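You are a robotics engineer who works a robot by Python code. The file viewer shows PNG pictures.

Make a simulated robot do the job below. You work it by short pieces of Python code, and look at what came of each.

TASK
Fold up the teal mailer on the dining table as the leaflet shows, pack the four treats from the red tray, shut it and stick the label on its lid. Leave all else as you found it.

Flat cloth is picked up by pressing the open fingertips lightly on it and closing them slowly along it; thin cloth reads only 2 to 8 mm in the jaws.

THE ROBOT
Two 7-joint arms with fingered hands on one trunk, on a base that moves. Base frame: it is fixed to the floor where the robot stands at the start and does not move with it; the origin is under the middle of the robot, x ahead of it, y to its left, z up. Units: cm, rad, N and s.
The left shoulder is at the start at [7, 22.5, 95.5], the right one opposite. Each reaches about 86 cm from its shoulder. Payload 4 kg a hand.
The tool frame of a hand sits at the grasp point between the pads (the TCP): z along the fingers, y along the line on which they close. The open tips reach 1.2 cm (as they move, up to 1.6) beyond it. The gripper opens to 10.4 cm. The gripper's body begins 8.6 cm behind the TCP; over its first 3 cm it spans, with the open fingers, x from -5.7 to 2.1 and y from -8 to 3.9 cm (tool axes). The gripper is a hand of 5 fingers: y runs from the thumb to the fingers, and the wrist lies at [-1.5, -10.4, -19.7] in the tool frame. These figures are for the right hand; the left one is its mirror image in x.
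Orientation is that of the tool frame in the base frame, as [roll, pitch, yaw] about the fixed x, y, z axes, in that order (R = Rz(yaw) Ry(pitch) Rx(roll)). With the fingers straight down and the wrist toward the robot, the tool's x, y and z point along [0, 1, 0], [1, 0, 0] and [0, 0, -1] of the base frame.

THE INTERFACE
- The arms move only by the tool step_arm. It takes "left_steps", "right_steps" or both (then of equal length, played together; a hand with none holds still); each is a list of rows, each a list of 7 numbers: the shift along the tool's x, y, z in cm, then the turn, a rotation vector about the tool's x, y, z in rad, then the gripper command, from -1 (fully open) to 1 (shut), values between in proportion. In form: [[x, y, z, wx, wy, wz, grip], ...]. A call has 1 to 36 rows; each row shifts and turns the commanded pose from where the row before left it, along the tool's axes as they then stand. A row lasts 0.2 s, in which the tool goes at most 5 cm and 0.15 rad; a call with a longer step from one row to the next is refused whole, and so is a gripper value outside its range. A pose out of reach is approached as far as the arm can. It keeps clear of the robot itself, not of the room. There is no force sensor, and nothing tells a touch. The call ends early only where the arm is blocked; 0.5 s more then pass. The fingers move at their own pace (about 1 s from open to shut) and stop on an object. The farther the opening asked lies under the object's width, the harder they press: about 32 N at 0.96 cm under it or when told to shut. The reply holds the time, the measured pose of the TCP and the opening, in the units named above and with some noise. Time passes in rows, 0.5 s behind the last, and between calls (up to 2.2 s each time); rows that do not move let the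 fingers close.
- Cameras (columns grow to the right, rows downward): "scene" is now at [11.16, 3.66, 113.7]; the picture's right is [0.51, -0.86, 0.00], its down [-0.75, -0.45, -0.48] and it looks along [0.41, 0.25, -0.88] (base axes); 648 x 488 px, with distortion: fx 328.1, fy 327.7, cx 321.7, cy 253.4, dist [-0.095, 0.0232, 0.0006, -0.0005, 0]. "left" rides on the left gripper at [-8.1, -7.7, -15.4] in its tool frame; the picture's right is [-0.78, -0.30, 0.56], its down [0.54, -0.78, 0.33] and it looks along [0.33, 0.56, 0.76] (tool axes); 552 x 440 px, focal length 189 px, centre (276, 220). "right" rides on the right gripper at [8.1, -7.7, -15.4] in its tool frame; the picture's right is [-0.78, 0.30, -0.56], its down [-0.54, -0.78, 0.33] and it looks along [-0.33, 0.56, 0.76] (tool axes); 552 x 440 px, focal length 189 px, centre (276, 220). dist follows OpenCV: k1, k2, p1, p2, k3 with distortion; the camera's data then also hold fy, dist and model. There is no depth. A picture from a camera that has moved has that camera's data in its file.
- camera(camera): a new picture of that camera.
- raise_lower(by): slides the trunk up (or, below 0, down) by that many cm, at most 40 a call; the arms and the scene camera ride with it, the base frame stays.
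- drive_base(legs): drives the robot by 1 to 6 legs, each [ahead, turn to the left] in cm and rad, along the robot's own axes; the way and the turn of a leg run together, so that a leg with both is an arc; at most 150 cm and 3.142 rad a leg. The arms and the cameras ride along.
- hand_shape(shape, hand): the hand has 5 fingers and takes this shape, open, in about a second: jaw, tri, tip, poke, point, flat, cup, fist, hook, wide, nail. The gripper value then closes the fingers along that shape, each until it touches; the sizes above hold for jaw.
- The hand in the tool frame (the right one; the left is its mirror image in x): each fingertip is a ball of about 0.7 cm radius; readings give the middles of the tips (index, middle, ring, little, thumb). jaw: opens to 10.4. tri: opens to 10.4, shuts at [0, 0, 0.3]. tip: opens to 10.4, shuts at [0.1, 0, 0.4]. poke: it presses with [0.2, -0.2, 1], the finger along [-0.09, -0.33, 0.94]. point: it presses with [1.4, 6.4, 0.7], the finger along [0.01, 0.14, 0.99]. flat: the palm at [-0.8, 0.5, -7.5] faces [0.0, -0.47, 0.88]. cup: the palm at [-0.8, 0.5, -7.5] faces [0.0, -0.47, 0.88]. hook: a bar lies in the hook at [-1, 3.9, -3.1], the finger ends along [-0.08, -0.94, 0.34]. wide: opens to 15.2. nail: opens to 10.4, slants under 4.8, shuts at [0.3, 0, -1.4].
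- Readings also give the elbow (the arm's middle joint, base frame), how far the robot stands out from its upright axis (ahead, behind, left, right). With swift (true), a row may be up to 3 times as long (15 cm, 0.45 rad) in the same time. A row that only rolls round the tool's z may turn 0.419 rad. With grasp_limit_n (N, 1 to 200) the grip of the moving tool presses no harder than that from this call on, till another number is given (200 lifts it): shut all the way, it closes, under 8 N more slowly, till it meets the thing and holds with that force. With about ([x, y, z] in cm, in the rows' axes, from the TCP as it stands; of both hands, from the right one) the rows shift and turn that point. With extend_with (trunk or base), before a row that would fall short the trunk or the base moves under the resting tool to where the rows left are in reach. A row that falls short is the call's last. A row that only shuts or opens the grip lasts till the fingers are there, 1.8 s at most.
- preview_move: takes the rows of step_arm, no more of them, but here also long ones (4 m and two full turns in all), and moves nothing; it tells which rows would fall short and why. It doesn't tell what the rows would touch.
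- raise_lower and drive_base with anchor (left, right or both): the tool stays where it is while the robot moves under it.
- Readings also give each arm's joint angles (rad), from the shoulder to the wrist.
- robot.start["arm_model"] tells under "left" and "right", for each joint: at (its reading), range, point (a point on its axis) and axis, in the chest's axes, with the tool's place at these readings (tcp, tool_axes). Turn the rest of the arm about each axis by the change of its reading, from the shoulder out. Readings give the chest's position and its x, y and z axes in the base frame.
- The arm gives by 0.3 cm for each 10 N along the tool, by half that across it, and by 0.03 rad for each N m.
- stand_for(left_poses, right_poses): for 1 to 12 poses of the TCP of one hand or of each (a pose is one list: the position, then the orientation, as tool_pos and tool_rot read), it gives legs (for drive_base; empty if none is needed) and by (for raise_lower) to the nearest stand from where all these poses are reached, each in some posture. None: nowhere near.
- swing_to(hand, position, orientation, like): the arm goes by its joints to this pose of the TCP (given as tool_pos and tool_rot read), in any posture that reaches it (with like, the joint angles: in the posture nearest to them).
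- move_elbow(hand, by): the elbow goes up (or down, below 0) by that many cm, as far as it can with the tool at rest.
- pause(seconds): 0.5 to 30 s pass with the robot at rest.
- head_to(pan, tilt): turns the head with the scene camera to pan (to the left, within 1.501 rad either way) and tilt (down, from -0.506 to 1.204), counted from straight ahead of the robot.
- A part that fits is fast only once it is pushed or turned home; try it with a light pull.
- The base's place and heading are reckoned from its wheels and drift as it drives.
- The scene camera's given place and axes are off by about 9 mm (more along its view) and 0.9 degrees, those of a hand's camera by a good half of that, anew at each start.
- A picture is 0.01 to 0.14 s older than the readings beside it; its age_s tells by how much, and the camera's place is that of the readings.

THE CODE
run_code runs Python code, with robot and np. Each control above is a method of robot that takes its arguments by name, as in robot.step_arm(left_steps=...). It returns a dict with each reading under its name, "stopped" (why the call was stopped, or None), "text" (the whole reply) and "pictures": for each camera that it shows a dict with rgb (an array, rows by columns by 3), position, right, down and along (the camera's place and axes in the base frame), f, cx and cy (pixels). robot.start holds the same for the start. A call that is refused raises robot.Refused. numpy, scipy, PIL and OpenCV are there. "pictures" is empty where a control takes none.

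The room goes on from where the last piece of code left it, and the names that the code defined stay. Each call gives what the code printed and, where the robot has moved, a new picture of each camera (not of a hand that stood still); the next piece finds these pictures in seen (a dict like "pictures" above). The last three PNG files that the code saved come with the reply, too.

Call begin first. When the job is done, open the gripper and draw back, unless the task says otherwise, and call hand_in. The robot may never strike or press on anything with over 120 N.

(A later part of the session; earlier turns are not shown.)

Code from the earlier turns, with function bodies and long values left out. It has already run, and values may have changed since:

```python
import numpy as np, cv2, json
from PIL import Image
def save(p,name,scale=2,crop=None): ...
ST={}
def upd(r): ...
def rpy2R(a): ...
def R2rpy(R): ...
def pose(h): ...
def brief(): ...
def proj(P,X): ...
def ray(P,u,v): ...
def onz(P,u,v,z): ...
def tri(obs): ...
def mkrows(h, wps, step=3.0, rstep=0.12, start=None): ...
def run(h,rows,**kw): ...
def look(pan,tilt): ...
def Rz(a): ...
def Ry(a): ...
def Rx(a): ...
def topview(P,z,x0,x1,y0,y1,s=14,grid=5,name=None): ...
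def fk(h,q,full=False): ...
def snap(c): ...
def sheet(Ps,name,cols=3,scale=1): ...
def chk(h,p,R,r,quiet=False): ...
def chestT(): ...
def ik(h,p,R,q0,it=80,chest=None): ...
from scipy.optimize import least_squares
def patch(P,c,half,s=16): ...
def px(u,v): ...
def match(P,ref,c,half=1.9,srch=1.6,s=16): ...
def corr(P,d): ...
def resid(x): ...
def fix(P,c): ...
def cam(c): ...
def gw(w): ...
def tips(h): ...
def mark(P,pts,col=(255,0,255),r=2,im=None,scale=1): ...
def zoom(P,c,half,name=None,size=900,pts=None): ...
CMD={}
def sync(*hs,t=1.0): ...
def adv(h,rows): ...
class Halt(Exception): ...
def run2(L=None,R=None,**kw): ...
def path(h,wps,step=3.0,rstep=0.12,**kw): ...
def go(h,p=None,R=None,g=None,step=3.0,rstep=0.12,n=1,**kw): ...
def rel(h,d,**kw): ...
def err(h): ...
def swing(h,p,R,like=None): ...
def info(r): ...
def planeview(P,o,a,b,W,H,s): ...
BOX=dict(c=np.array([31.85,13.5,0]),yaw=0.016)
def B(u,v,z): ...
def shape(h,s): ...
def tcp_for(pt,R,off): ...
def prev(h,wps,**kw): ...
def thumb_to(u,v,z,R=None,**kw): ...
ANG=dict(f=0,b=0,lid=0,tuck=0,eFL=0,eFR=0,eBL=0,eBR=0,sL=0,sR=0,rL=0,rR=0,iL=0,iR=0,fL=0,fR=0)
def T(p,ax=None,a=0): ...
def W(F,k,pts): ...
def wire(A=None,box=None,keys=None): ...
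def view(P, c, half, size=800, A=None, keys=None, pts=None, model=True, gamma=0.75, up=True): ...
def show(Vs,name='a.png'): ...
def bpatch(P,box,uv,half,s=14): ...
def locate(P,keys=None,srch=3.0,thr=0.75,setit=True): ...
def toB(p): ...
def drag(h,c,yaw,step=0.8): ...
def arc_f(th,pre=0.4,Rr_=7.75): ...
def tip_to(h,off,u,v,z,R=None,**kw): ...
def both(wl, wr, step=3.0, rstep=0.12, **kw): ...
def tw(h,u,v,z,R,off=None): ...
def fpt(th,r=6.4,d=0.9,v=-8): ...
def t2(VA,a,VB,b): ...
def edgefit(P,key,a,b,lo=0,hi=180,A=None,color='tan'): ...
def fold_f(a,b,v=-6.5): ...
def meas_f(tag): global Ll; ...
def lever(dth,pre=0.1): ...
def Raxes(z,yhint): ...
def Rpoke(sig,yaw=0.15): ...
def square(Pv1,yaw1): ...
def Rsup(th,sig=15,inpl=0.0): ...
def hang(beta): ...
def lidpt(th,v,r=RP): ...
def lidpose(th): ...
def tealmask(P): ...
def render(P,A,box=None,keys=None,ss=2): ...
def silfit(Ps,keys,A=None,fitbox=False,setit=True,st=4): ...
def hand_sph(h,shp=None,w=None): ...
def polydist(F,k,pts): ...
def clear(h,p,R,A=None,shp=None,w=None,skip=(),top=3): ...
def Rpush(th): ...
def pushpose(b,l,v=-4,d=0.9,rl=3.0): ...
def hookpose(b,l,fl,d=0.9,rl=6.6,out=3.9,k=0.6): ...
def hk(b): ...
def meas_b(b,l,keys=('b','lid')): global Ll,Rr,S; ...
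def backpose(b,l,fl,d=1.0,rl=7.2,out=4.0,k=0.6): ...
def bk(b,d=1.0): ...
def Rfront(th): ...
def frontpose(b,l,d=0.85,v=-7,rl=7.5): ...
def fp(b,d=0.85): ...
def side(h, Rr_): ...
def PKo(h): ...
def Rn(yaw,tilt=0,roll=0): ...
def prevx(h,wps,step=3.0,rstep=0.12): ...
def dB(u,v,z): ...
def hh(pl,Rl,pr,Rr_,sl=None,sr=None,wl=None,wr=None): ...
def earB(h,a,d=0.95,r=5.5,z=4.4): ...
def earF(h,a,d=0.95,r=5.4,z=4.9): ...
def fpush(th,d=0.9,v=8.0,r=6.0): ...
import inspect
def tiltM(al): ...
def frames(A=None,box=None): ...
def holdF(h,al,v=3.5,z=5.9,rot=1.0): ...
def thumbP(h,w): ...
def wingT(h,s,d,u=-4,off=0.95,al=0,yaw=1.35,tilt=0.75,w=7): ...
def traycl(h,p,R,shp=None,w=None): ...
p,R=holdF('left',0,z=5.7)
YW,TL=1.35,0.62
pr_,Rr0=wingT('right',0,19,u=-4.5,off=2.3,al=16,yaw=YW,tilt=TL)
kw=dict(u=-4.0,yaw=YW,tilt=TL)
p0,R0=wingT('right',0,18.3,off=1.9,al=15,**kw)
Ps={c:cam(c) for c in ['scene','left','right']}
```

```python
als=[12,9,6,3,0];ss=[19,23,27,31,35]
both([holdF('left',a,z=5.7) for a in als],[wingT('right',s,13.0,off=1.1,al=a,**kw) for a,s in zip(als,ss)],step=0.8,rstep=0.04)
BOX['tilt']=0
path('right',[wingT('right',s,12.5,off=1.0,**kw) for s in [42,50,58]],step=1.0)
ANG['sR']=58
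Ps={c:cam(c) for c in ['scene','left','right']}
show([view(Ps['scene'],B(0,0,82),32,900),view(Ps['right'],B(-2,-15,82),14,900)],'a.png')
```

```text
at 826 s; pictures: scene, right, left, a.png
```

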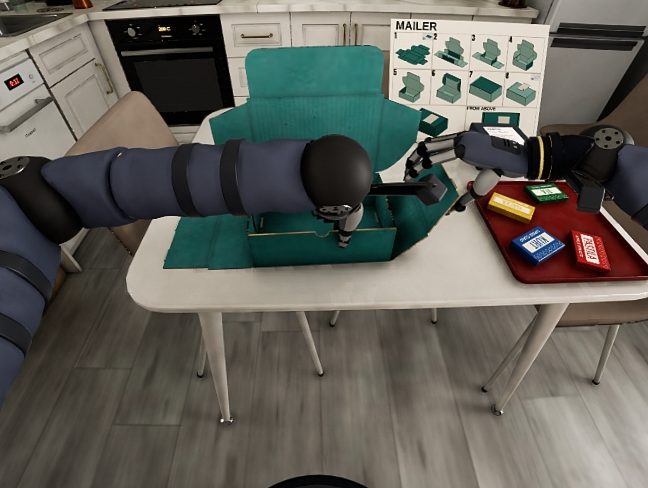

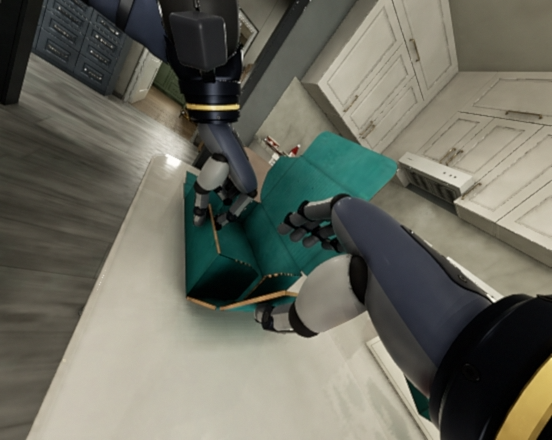

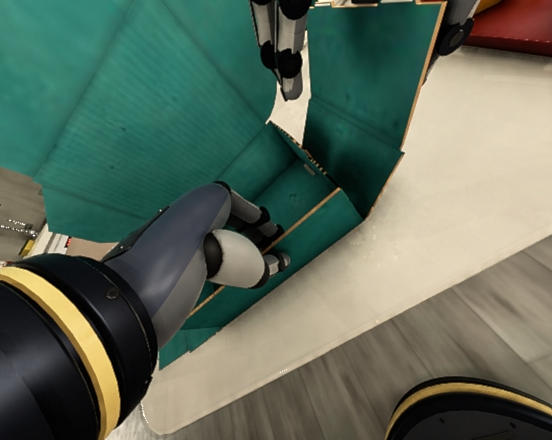

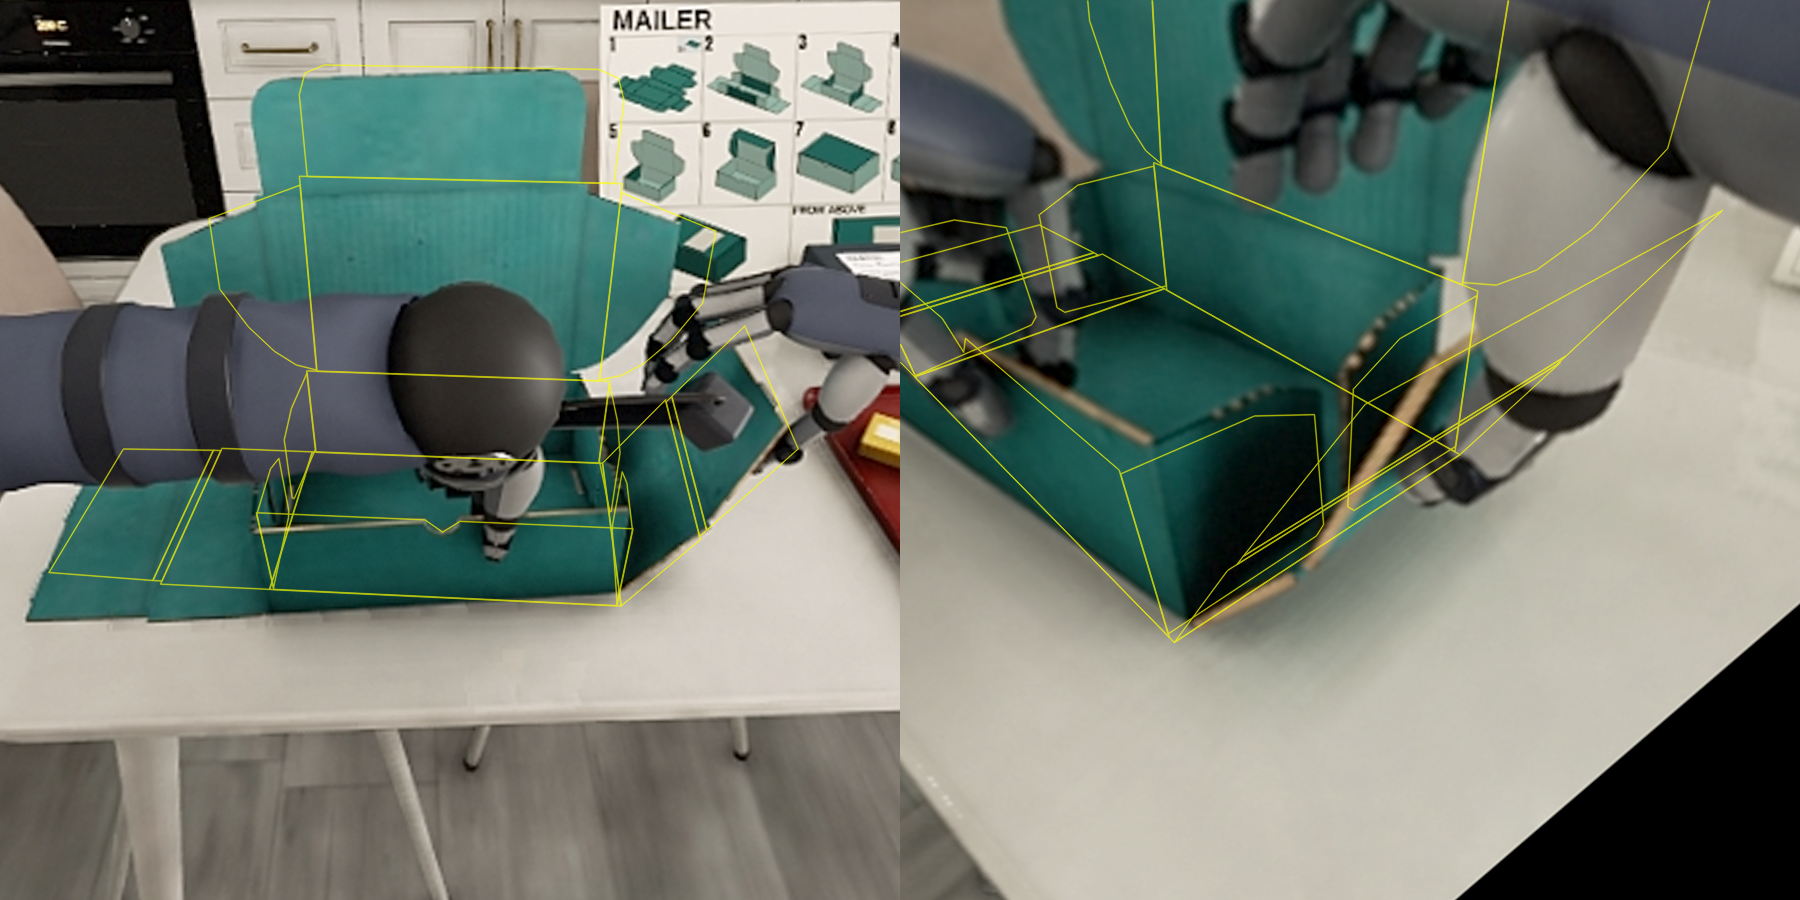

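```python
V=view(Ps['scene'],B(0,0,82),32,900)
def fitpts(obs,keys=(),fitbox=True,setit=True,A0=None):
    # obs: list of (V,(u,v),panel,(x,y))
    A={**ANG,**(A0 or {})}
    def un(x):
        a={**A,**{k:x[i] for i,k in enumerate(keys)}};bx=dict(BOX)
        if fitbox: bx.update(c=np.array([x[-3],x[-2],0]),yaw=x[-1])
        return a,bx
    def f(x):
        a,bx=un(x);F=frames(a,bx);out=[]
        for V,uv,k,xy in obs:
            p=W(F,k,[xy]);L=np.linalg.norm(p[0]-V['position'])
            out+=list((proj(V,p)[0]-np.array(uv))*L/V['f'])
        return np.array(out+[0.002*(x[i]-A[k]) for i,k in enumerate(keys)])
    x0=[A[k] for k in keys]+([*BOX['c'][:2],BOX['yaw']] if fitbox else [])
    s=least_squares(f,x0,loss='soft_l1',f_scale=0.2);a,bx=un(s.x)
    print({k:round(float(a[k]),1) for k in keys},np.round(bx['c'][:2],2),round(bx['yaw'],3),np.round(np.linalg.norm(s.fun[:2*len(obs)].reshape(-1,2),axis=1),2))
    if setit: ANG.update({k:float(a[k]) for k in keys});BOX.update(bx)
V2=view(Ps['right'],B(-2,-15,82),14,900)
fitpts([(V,(27,619),'iL',(-7.1,7.65)),(V,(619,593),'base',(-7.7,-12.15)),(V,(270,612),'base',(-7.7,12.15)),(V2,(290,622),'base',(-7.7,-12.15)),(V2,(252,441),'f',(-7.65,-11.85)),(V2,(396,578),'sR',(-7.7,-7.75))],keys=['sR'])
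ANG['rR']=15;ANG['iR']=12
show([view(Ps['scene'],B(0,0,82),32,700),view(Ps['right'],B(-2,-15,82),14,600+100),view(Ps['left'],B(-2,-12,82),14,700)],'a.png')
```

```text
{'sR': 49.2} [28.62 13.02] 0.04 [0.17 0.08 0.34 0.37 0.45 0.15]
at 826 s; pictures: none, as the robot has not moved
```

View a.png

```text
The path a.png is not an absolute path, it should start with `/`. Maybe you meant /a.png?
```

```python
go('left',CMD['left'][0]+np.array([0,0,-0.45]),None,1.0,grasp_limit_n=30)
th=toB(tips('right')[4]);print(np.round(th,2),np.hypot(th[1]+12.15,th[2]-75.15),np.degrees(np.arctan2(th[2]-75.15,-(th[1]+12.15))))
kw2=dict(u=float(th[0]),yaw=YW-0.1,tilt=TL)
for s in [66,74,82,90]:
    p,R=wingT('right',s,12.0,off=1.0,**kw2);print(s,hh(*pose('left'),p,R,'tri','jaw',0.3,7),np.round(ik('right',p,R,ST['right_joint angles'])[0],2))
path('right',[wingT('right',s,12.0,off=1.0,**kw2) for s in [66,74,82]],step=1.0)
ANG['sR']=72
Ps={c:cam(c) for c in ['scene','left','right']}
show([view(Ps['scene'],B(0,0,82),32,900),view(Ps['right'],B(-2,-12,82),14,900)],'b.png')
```

```text
[ -5.88 -19.89  85.31] 12.772673518395484 52.707133611300065
66 (5.5, 18, 0) [ 1.28  1.04 -1.15  1.66  2.42 -0.87 -1.03]
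74 (4.3, 18, 0) [ 1.31  1.02 -1.17  1.69  2.4  -0.84 -0.98]
82 (3.1, 18, 0) [ 1.33  1.   -1.18  1.7   2.37 -0.81 -0.94]
90 (2.2, 18, 0) [ 1.35  0.97 -1.2   1.72  2.34 -0.77 -0.9 ]
at 829 s; pictures: scene, right, b.png
```

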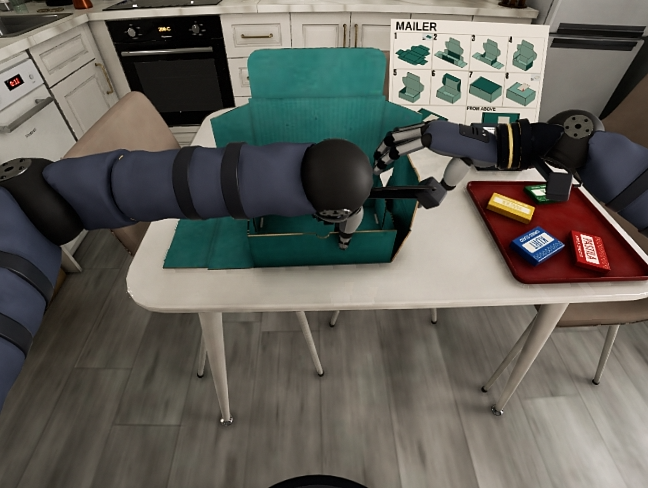

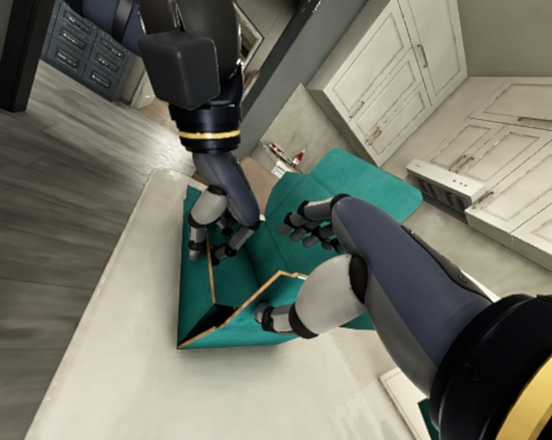

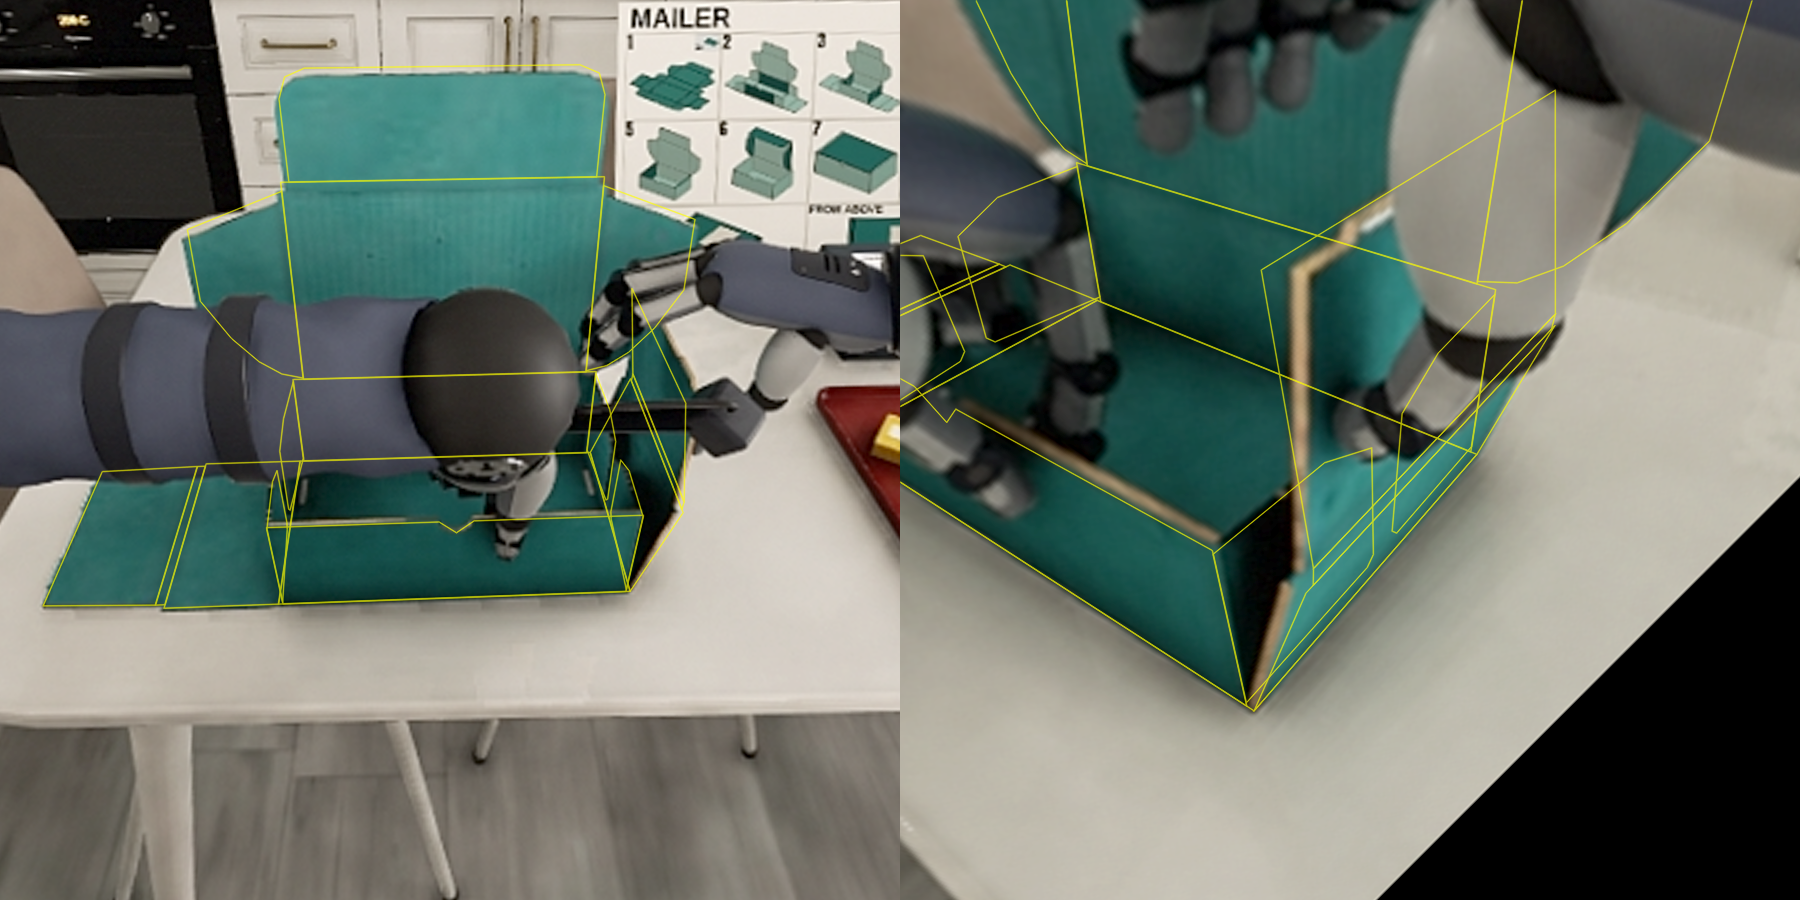

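```python
path('right',[wingT('right',s,12.0,off=1.0,**kw2) for s in [88,93,82,70,58,46,38]],step=1.0)
ANG.update(sR=48,rR=2,iR=2)
Ps={c:cam(c) for c in ['scene','left','right']}
show([view(Ps['scene'],B(0,0,82),32,900),view(Ps['right'],B(-2,-15,82),14,900)],'a.png')
```

```text
at 832 s; pictures: scene, right, a.png
```

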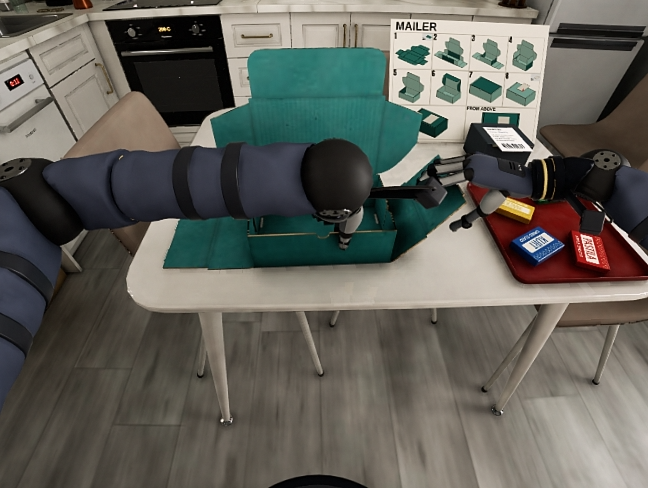

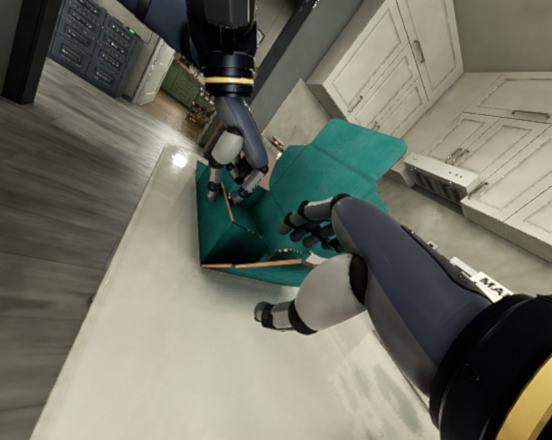

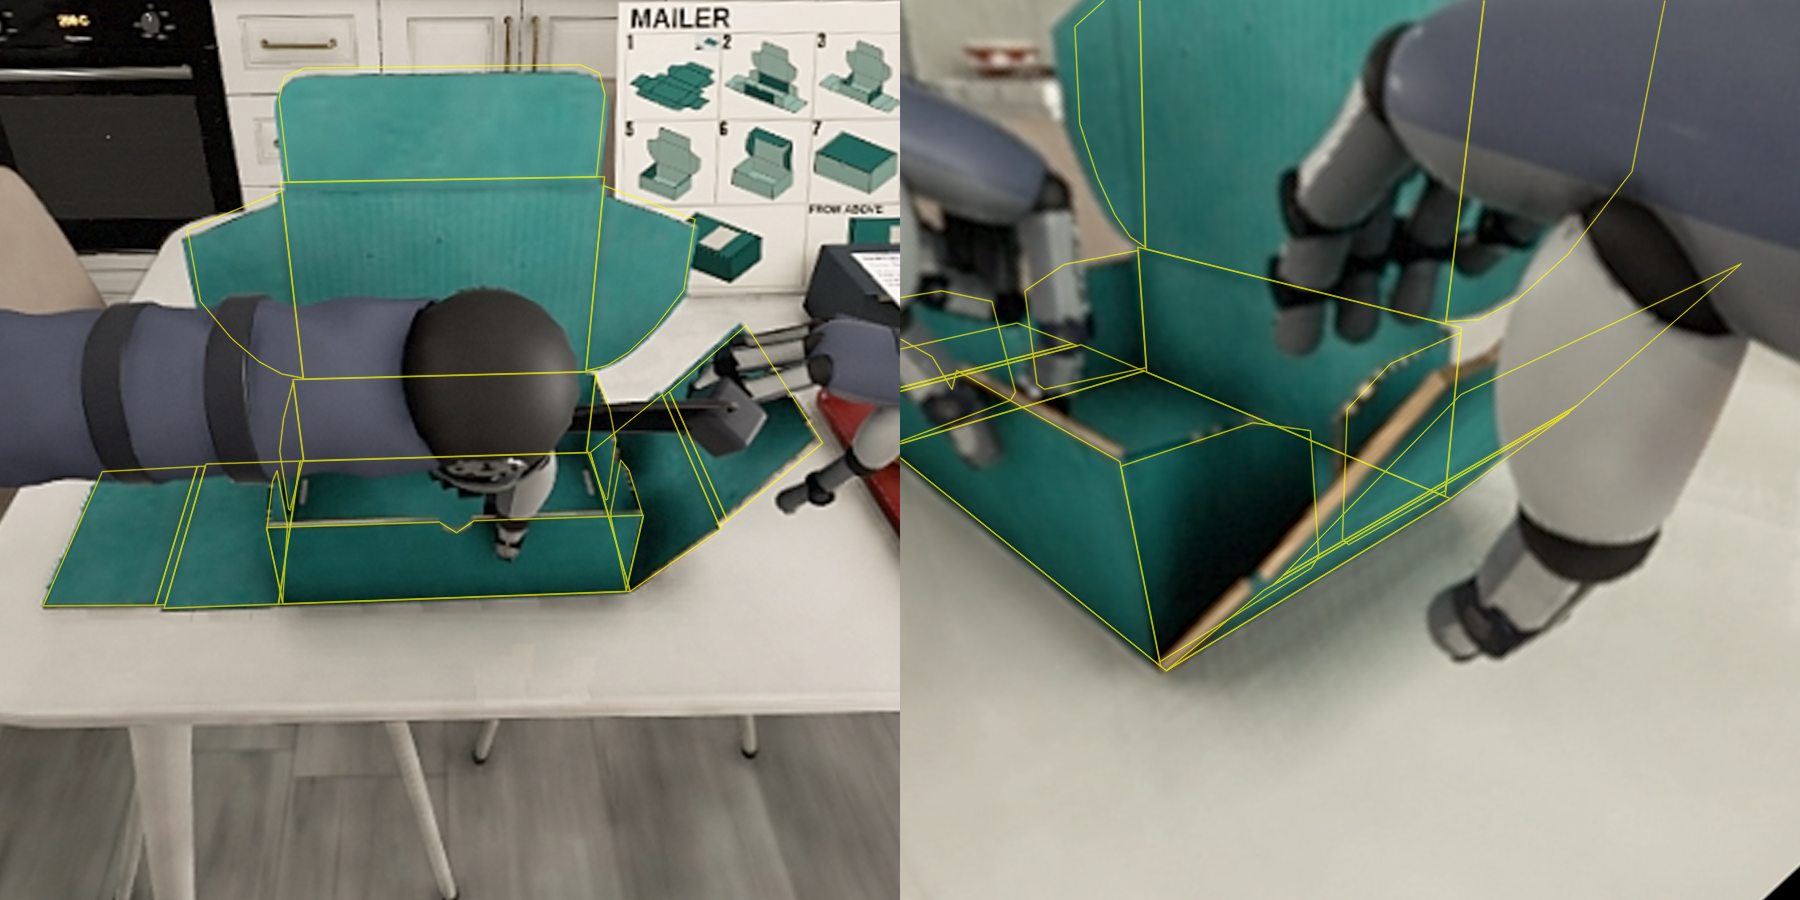

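```python
ANG.update(sR=51,rR=2,iR=2)
path('right',[wingT('right',42,17,off=1.0,**kw2),wingT('right',44,23,off=1.0,**kw2)],step=2)
go('left',CMD['left'][0]+np.array([0,0,0.4]),None,1.0)
go('left',None,None,gw(3.5));go('left',None,None,gw(3.5))
go('left',CMD['left'][0]+np.array([0,0,9]),None,step=2.5)
shape('left','jaw')
pl_,Rl0=wingT('left',0,19,u=-4.5,off=2.3,al=16,yaw=YW,tilt=TL)
print(np.round(pl_,1),np.round(ik('left',pl_,Rl0,ST['right_joint angles'])[0],2))
go('left',B(-4,14,92),side('left',Rn(0.8,-0.2)),gw(7))
go('left',pl_+np.array([0,0,7]),Rl0,gw(7))
print(ST['left_joint angles'])
Ps={c:cam(c) for c in ['scene','left','right']}
show([view(Ps['scene'],B(0,0,82),32,900),view(Ps['left'],B(-2,15,78),16,900)],'a.png')
```

```text
[23.6 40.8 78.9] [ 1.    1.2  -1.08  1.49  2.63 -1.06 -1.47]
[1.0, 1.196, -0.853, 1.529, 2.513, -1.131, -1.236]
at 842 s; pictures: scene, right, left, a.png
```

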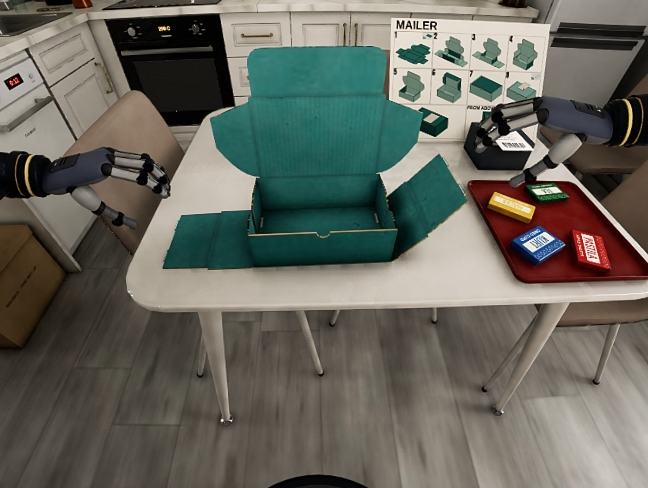

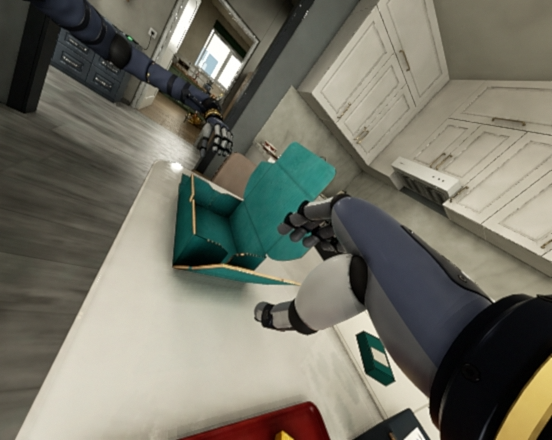

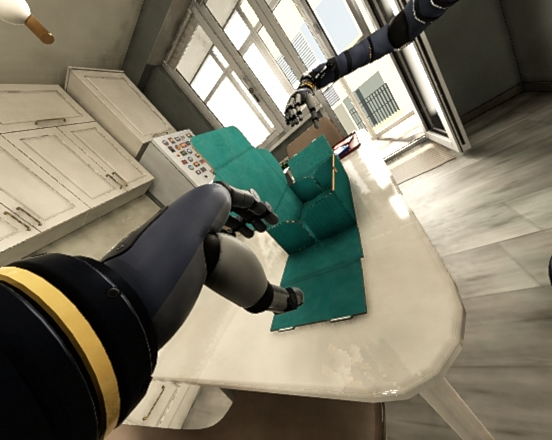

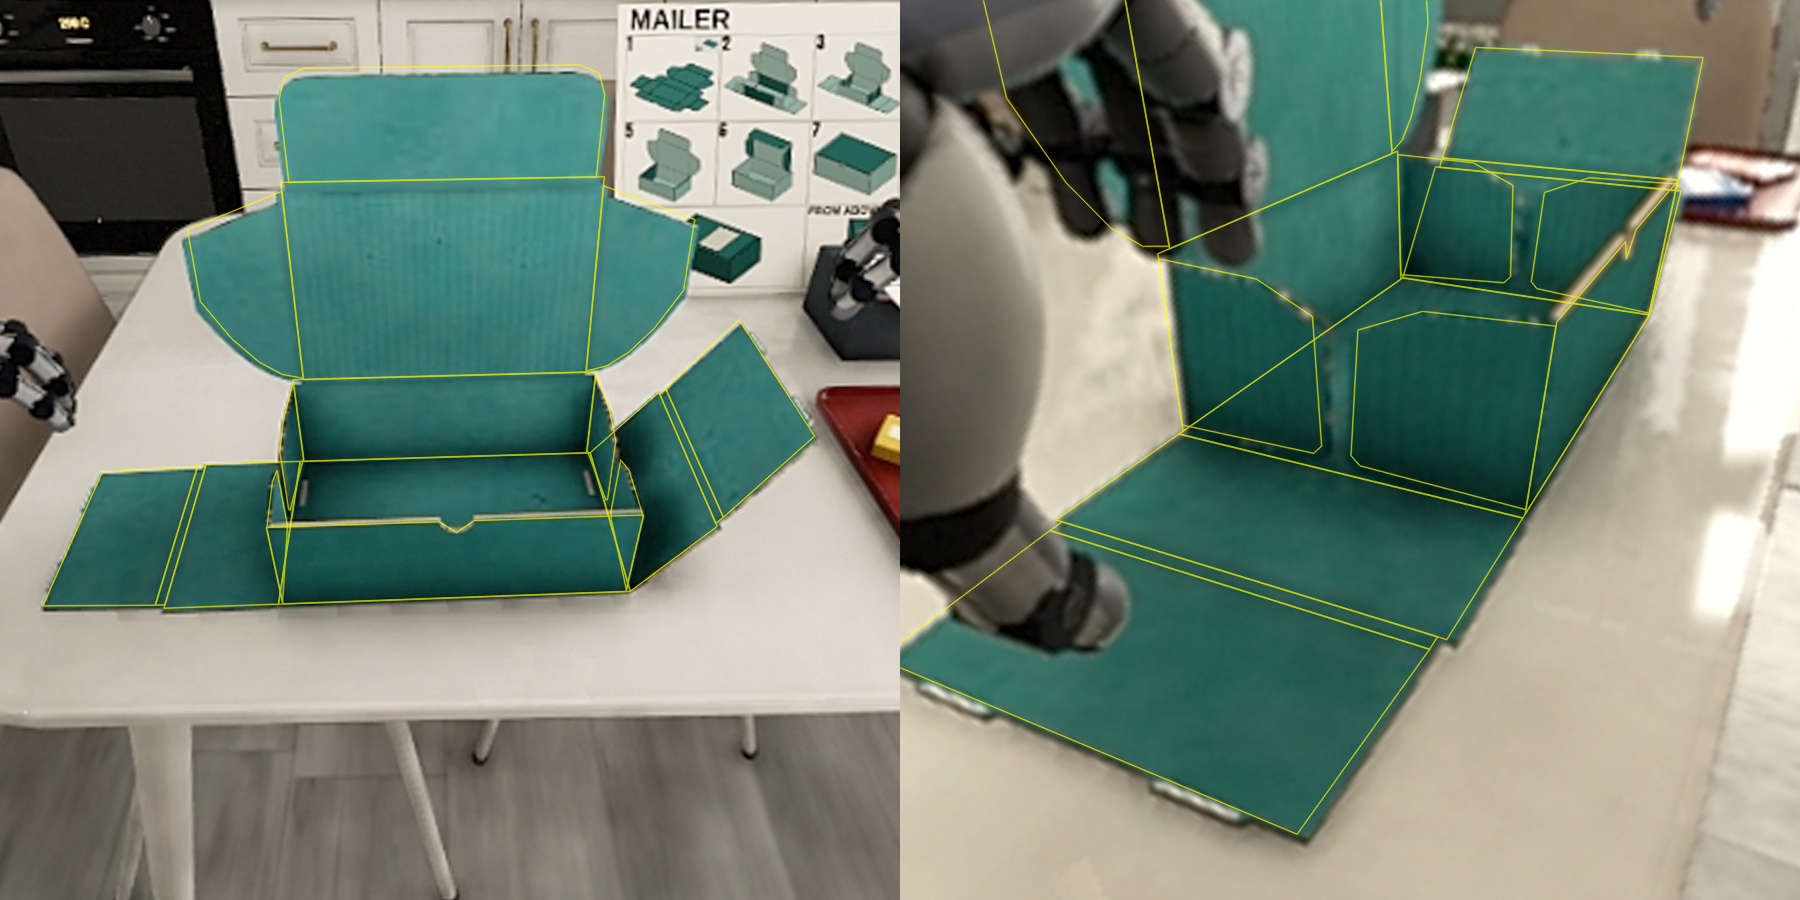

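```python
S0=Ps['scene']
look(0.6,0.6);S1=cam('scene')
Image.fromarray(S1['rgb']).resize((1296,976),Image.BICUBIC).save('a.png')
print(S1['position'],S0['position'],Ps['right']['position'],Ps['left']['position'])
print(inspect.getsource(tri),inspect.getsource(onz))
Image.fromarray(Ps['right']['rgb']).resize((1104,880),Image.BICUBIC).save('b.png')
```

```text
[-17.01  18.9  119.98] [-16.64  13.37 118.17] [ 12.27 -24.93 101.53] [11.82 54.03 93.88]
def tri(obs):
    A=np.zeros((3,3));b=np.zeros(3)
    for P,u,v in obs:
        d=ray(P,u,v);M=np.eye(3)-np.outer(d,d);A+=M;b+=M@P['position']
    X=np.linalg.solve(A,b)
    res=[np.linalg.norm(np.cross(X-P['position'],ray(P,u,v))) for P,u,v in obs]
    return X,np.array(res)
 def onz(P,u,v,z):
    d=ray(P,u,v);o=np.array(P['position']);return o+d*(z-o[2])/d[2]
at 844 s; pictures: scene, a.png, b.png
```

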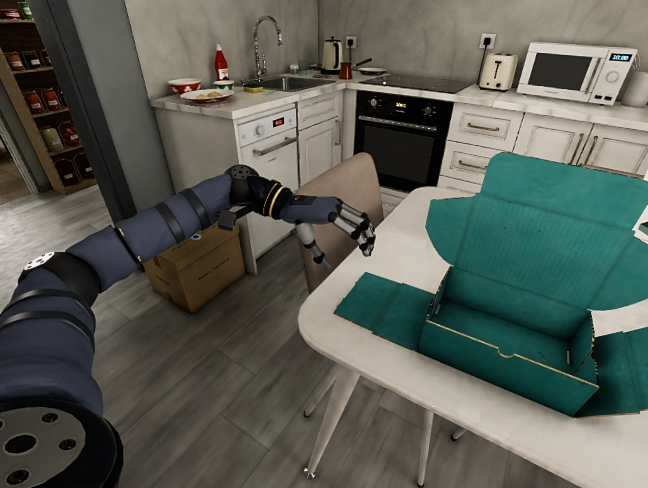

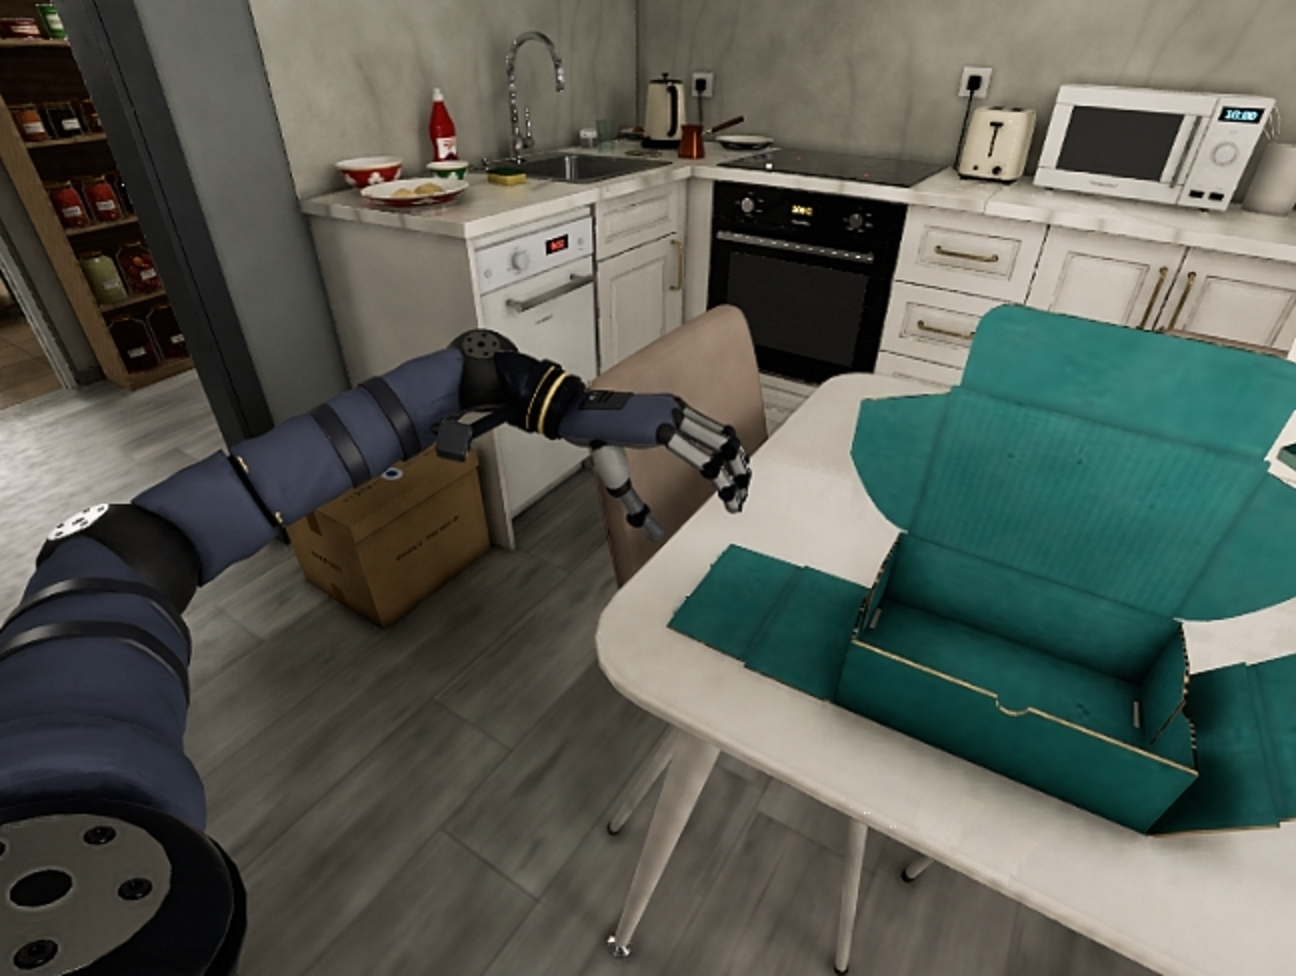

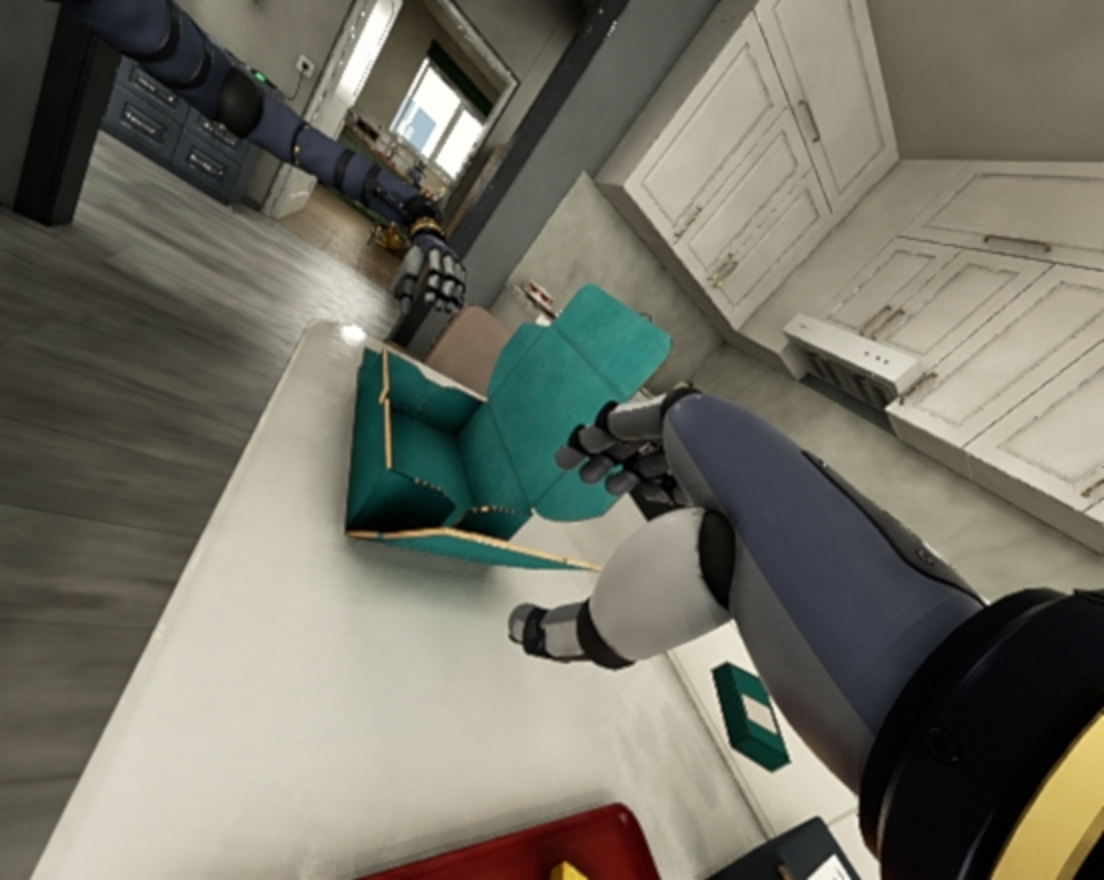

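```python
print(tri([(S1,596/2,381/2),(Ps['right'],466/2,308/2)]))
print(tri([(S1,617/2,585/2),(Ps['right'],423/2,360/2)]))
c,r=hand_sph('left','jaw',7);pts=pl_+c@Rl0.T
print(np.round(np.c_[pts,r][[12,15,23,25,26,28,29,31]],1))
look(0,0.8)
```

```text
(array([36.44, 61.1 , 87.2 ]), array([1.03, 1.03]))
(array([29.58, 51.74, 71.71]), array([3.46, 3.46]))
[[28.4 39.4 82.6  0.7]
 [27.3 43.5 87.1  0.9]
 [27.  46.1 87.   1.2]
 [25.1 49.1 87.   1.9]
 [24.1 52.5 86.9  2.1]
 [21.1 56.  87.4  4. ]
 [19.9 60.4 88.9  4.8]
 [11.6 53.7 87.2  2.5]]
at 845 s; pictures: scene
```

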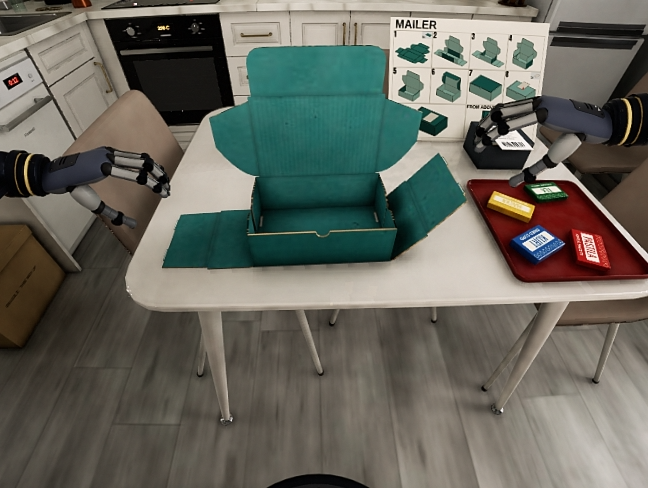

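```python
p,R=holdF('right',0,z=5.7)
go('right',B(-8,-18,97),side('right',Rn(0.6,-0.2)))
go('right',p+np.array([0,0,9]),R)
shape('right','tri')
go('right',None,None,gw(3.5));go('right',None,None,gw(3.5))
go('right',p,R,step=1.5)
go('right',None,None,1.0,grasp_limit_n=30)
print(ST['right_gripper_width'],np.round([toB(t) for t in tips('right')],1),err('right'),ST['right_joint angles'])
path('right',[holdF('right',a,z=5.7) for a in [3,6,9,12,15]],step=0.8,rstep=0.04)
BOX['tilt']=15
Ps={c:cam(c) for c in ['scene','left','right']}
show([view(Ps['scene'],B(0,0,82),32,900),view(Ps['left'],B(-2,22,78),14,900)],'a.png')
```

```text
0.03 [[-7.7  4.1 80.8]
 [-7.7  2.4 81. ]
 [-9.   0.8 86.9]
 [-9.1 -0.3 87.4]
 [-8.9  3.2 80.9]] [-0.08 -0.15  0.04 -0.05 -0.1   0.14] [1.754, 0.298, -1.681, 1.909, 1.03, -1.461, 1.613]
at 859 s; pictures: scene, right, a.png
```

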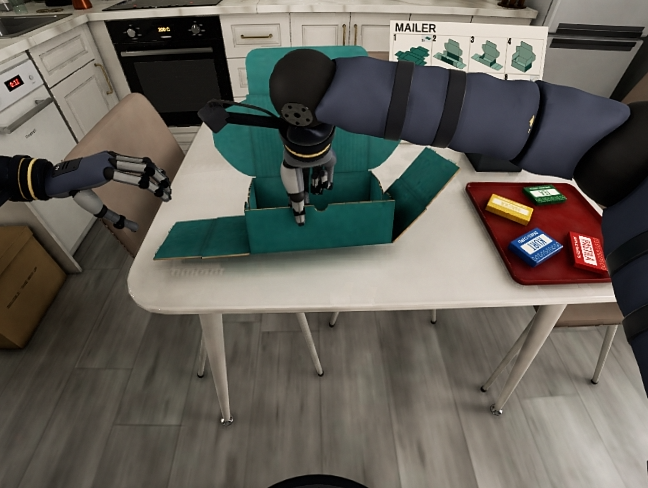

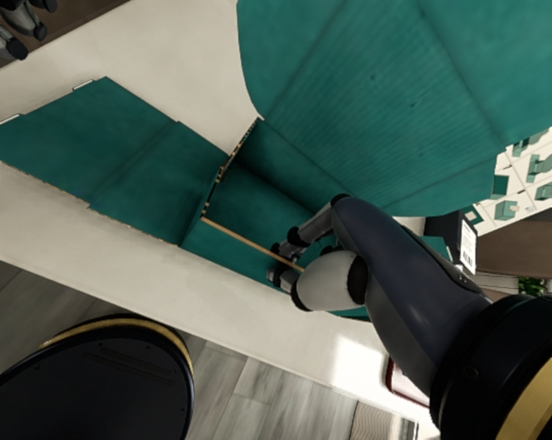

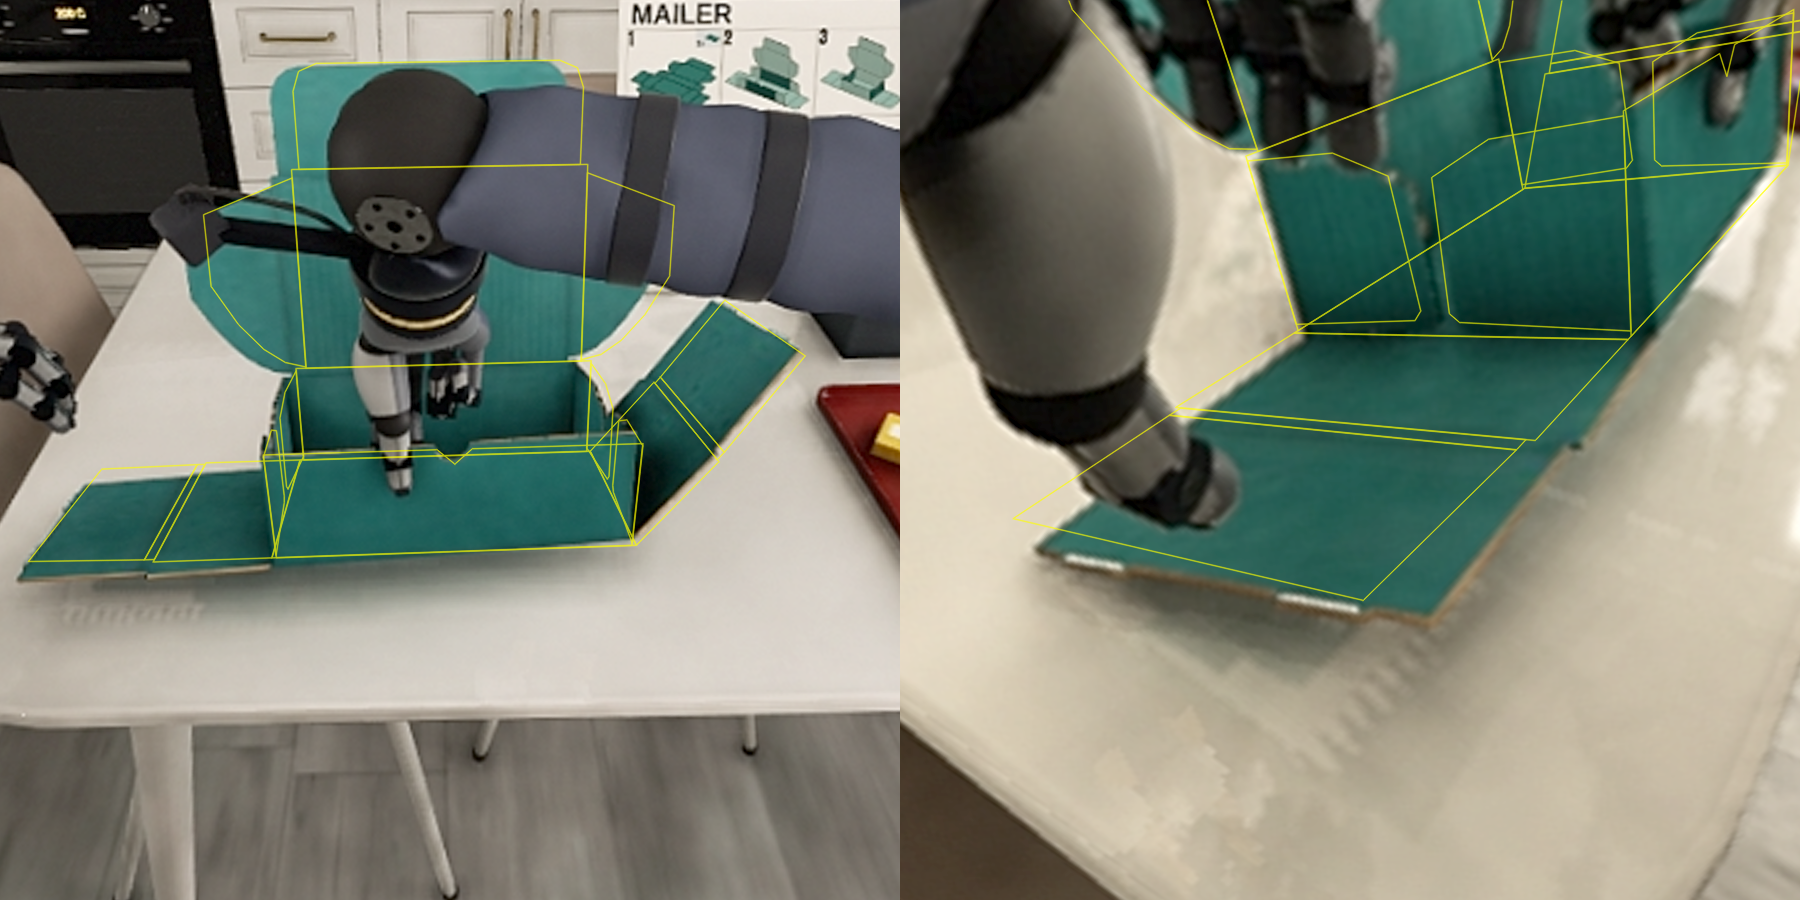

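```python
als=[12,9,6,3,0]
HP=[holdF('right',a,z=5.7) for a in als]
V=view(Ps['scene'],B(0,0,82),32,900);V2=view(Ps['left'],B(-2,22,78),14,900)
fitpts([(V,(18,579),'iL',(-7.1,7.65)),(V,(635,543),'base',(-7.7,-12.15)),(V,(270,568),'base',(-7.7,12.15)),(V2,(535,620),'iL',(-7.1,7.65)),(V2,(136,549),'iL',(7.1,7.65)),(V2,(405,336),'base',(7.7,12.15))],keys=['tilt'],A0={'tilt':15})
tl=ANG.pop('tilt');print(tl)
kw=dict(u=-5.0,yaw=YW-0.05,tilt=TL)
p0,R0=wingT('left',0,18.3,off=2.0,al=tl,**kw)
print(clear('left',p0,R0,None,'jaw',7))
go('left',p0+np.array([0,0,4]),R0,step=2);go('left',p0,R0,step=1.5)
path('left',[wingT('left',0,15.0,off=2.0,al=tl,**kw),wingT('left',4,14.3,off=1.3,al=tl,**kw),wingT('left',10,13.8,off=1.2,al=tl,**kw)],step=1.0)
ss=[13,17,21,25,29]
both([wingT('left',s,13.3,off=1.2,al=a,**kw) for a,s in zip(als,ss)],HP,step=0.8,rstep=0.04)
BOX['tilt']=0
go('right',CMD['right'][0]+np.array([0,0,-0.55]),None,1.0)
ANG.update(sL=25,rL=12,iL=10)
Ps={c:cam(c) for c in ['scene','left','right']}
show([view(Ps['scene'],B(0,0,82),32,900),view(Ps['left'],B(-2,18,80),14,900)],'a.png')
```

```text
{'tilt': 15.7} [28.05 13.27] 0.085 [0.04 0.12 0.05 0.14 0.04 0.37]
15.696362857927822
[(0.9, 'table', 16), (2.0, 'iL', 16), (3.5, 'rL', 0)]
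at 866 s; pictures: scene, right, left, a.png
```

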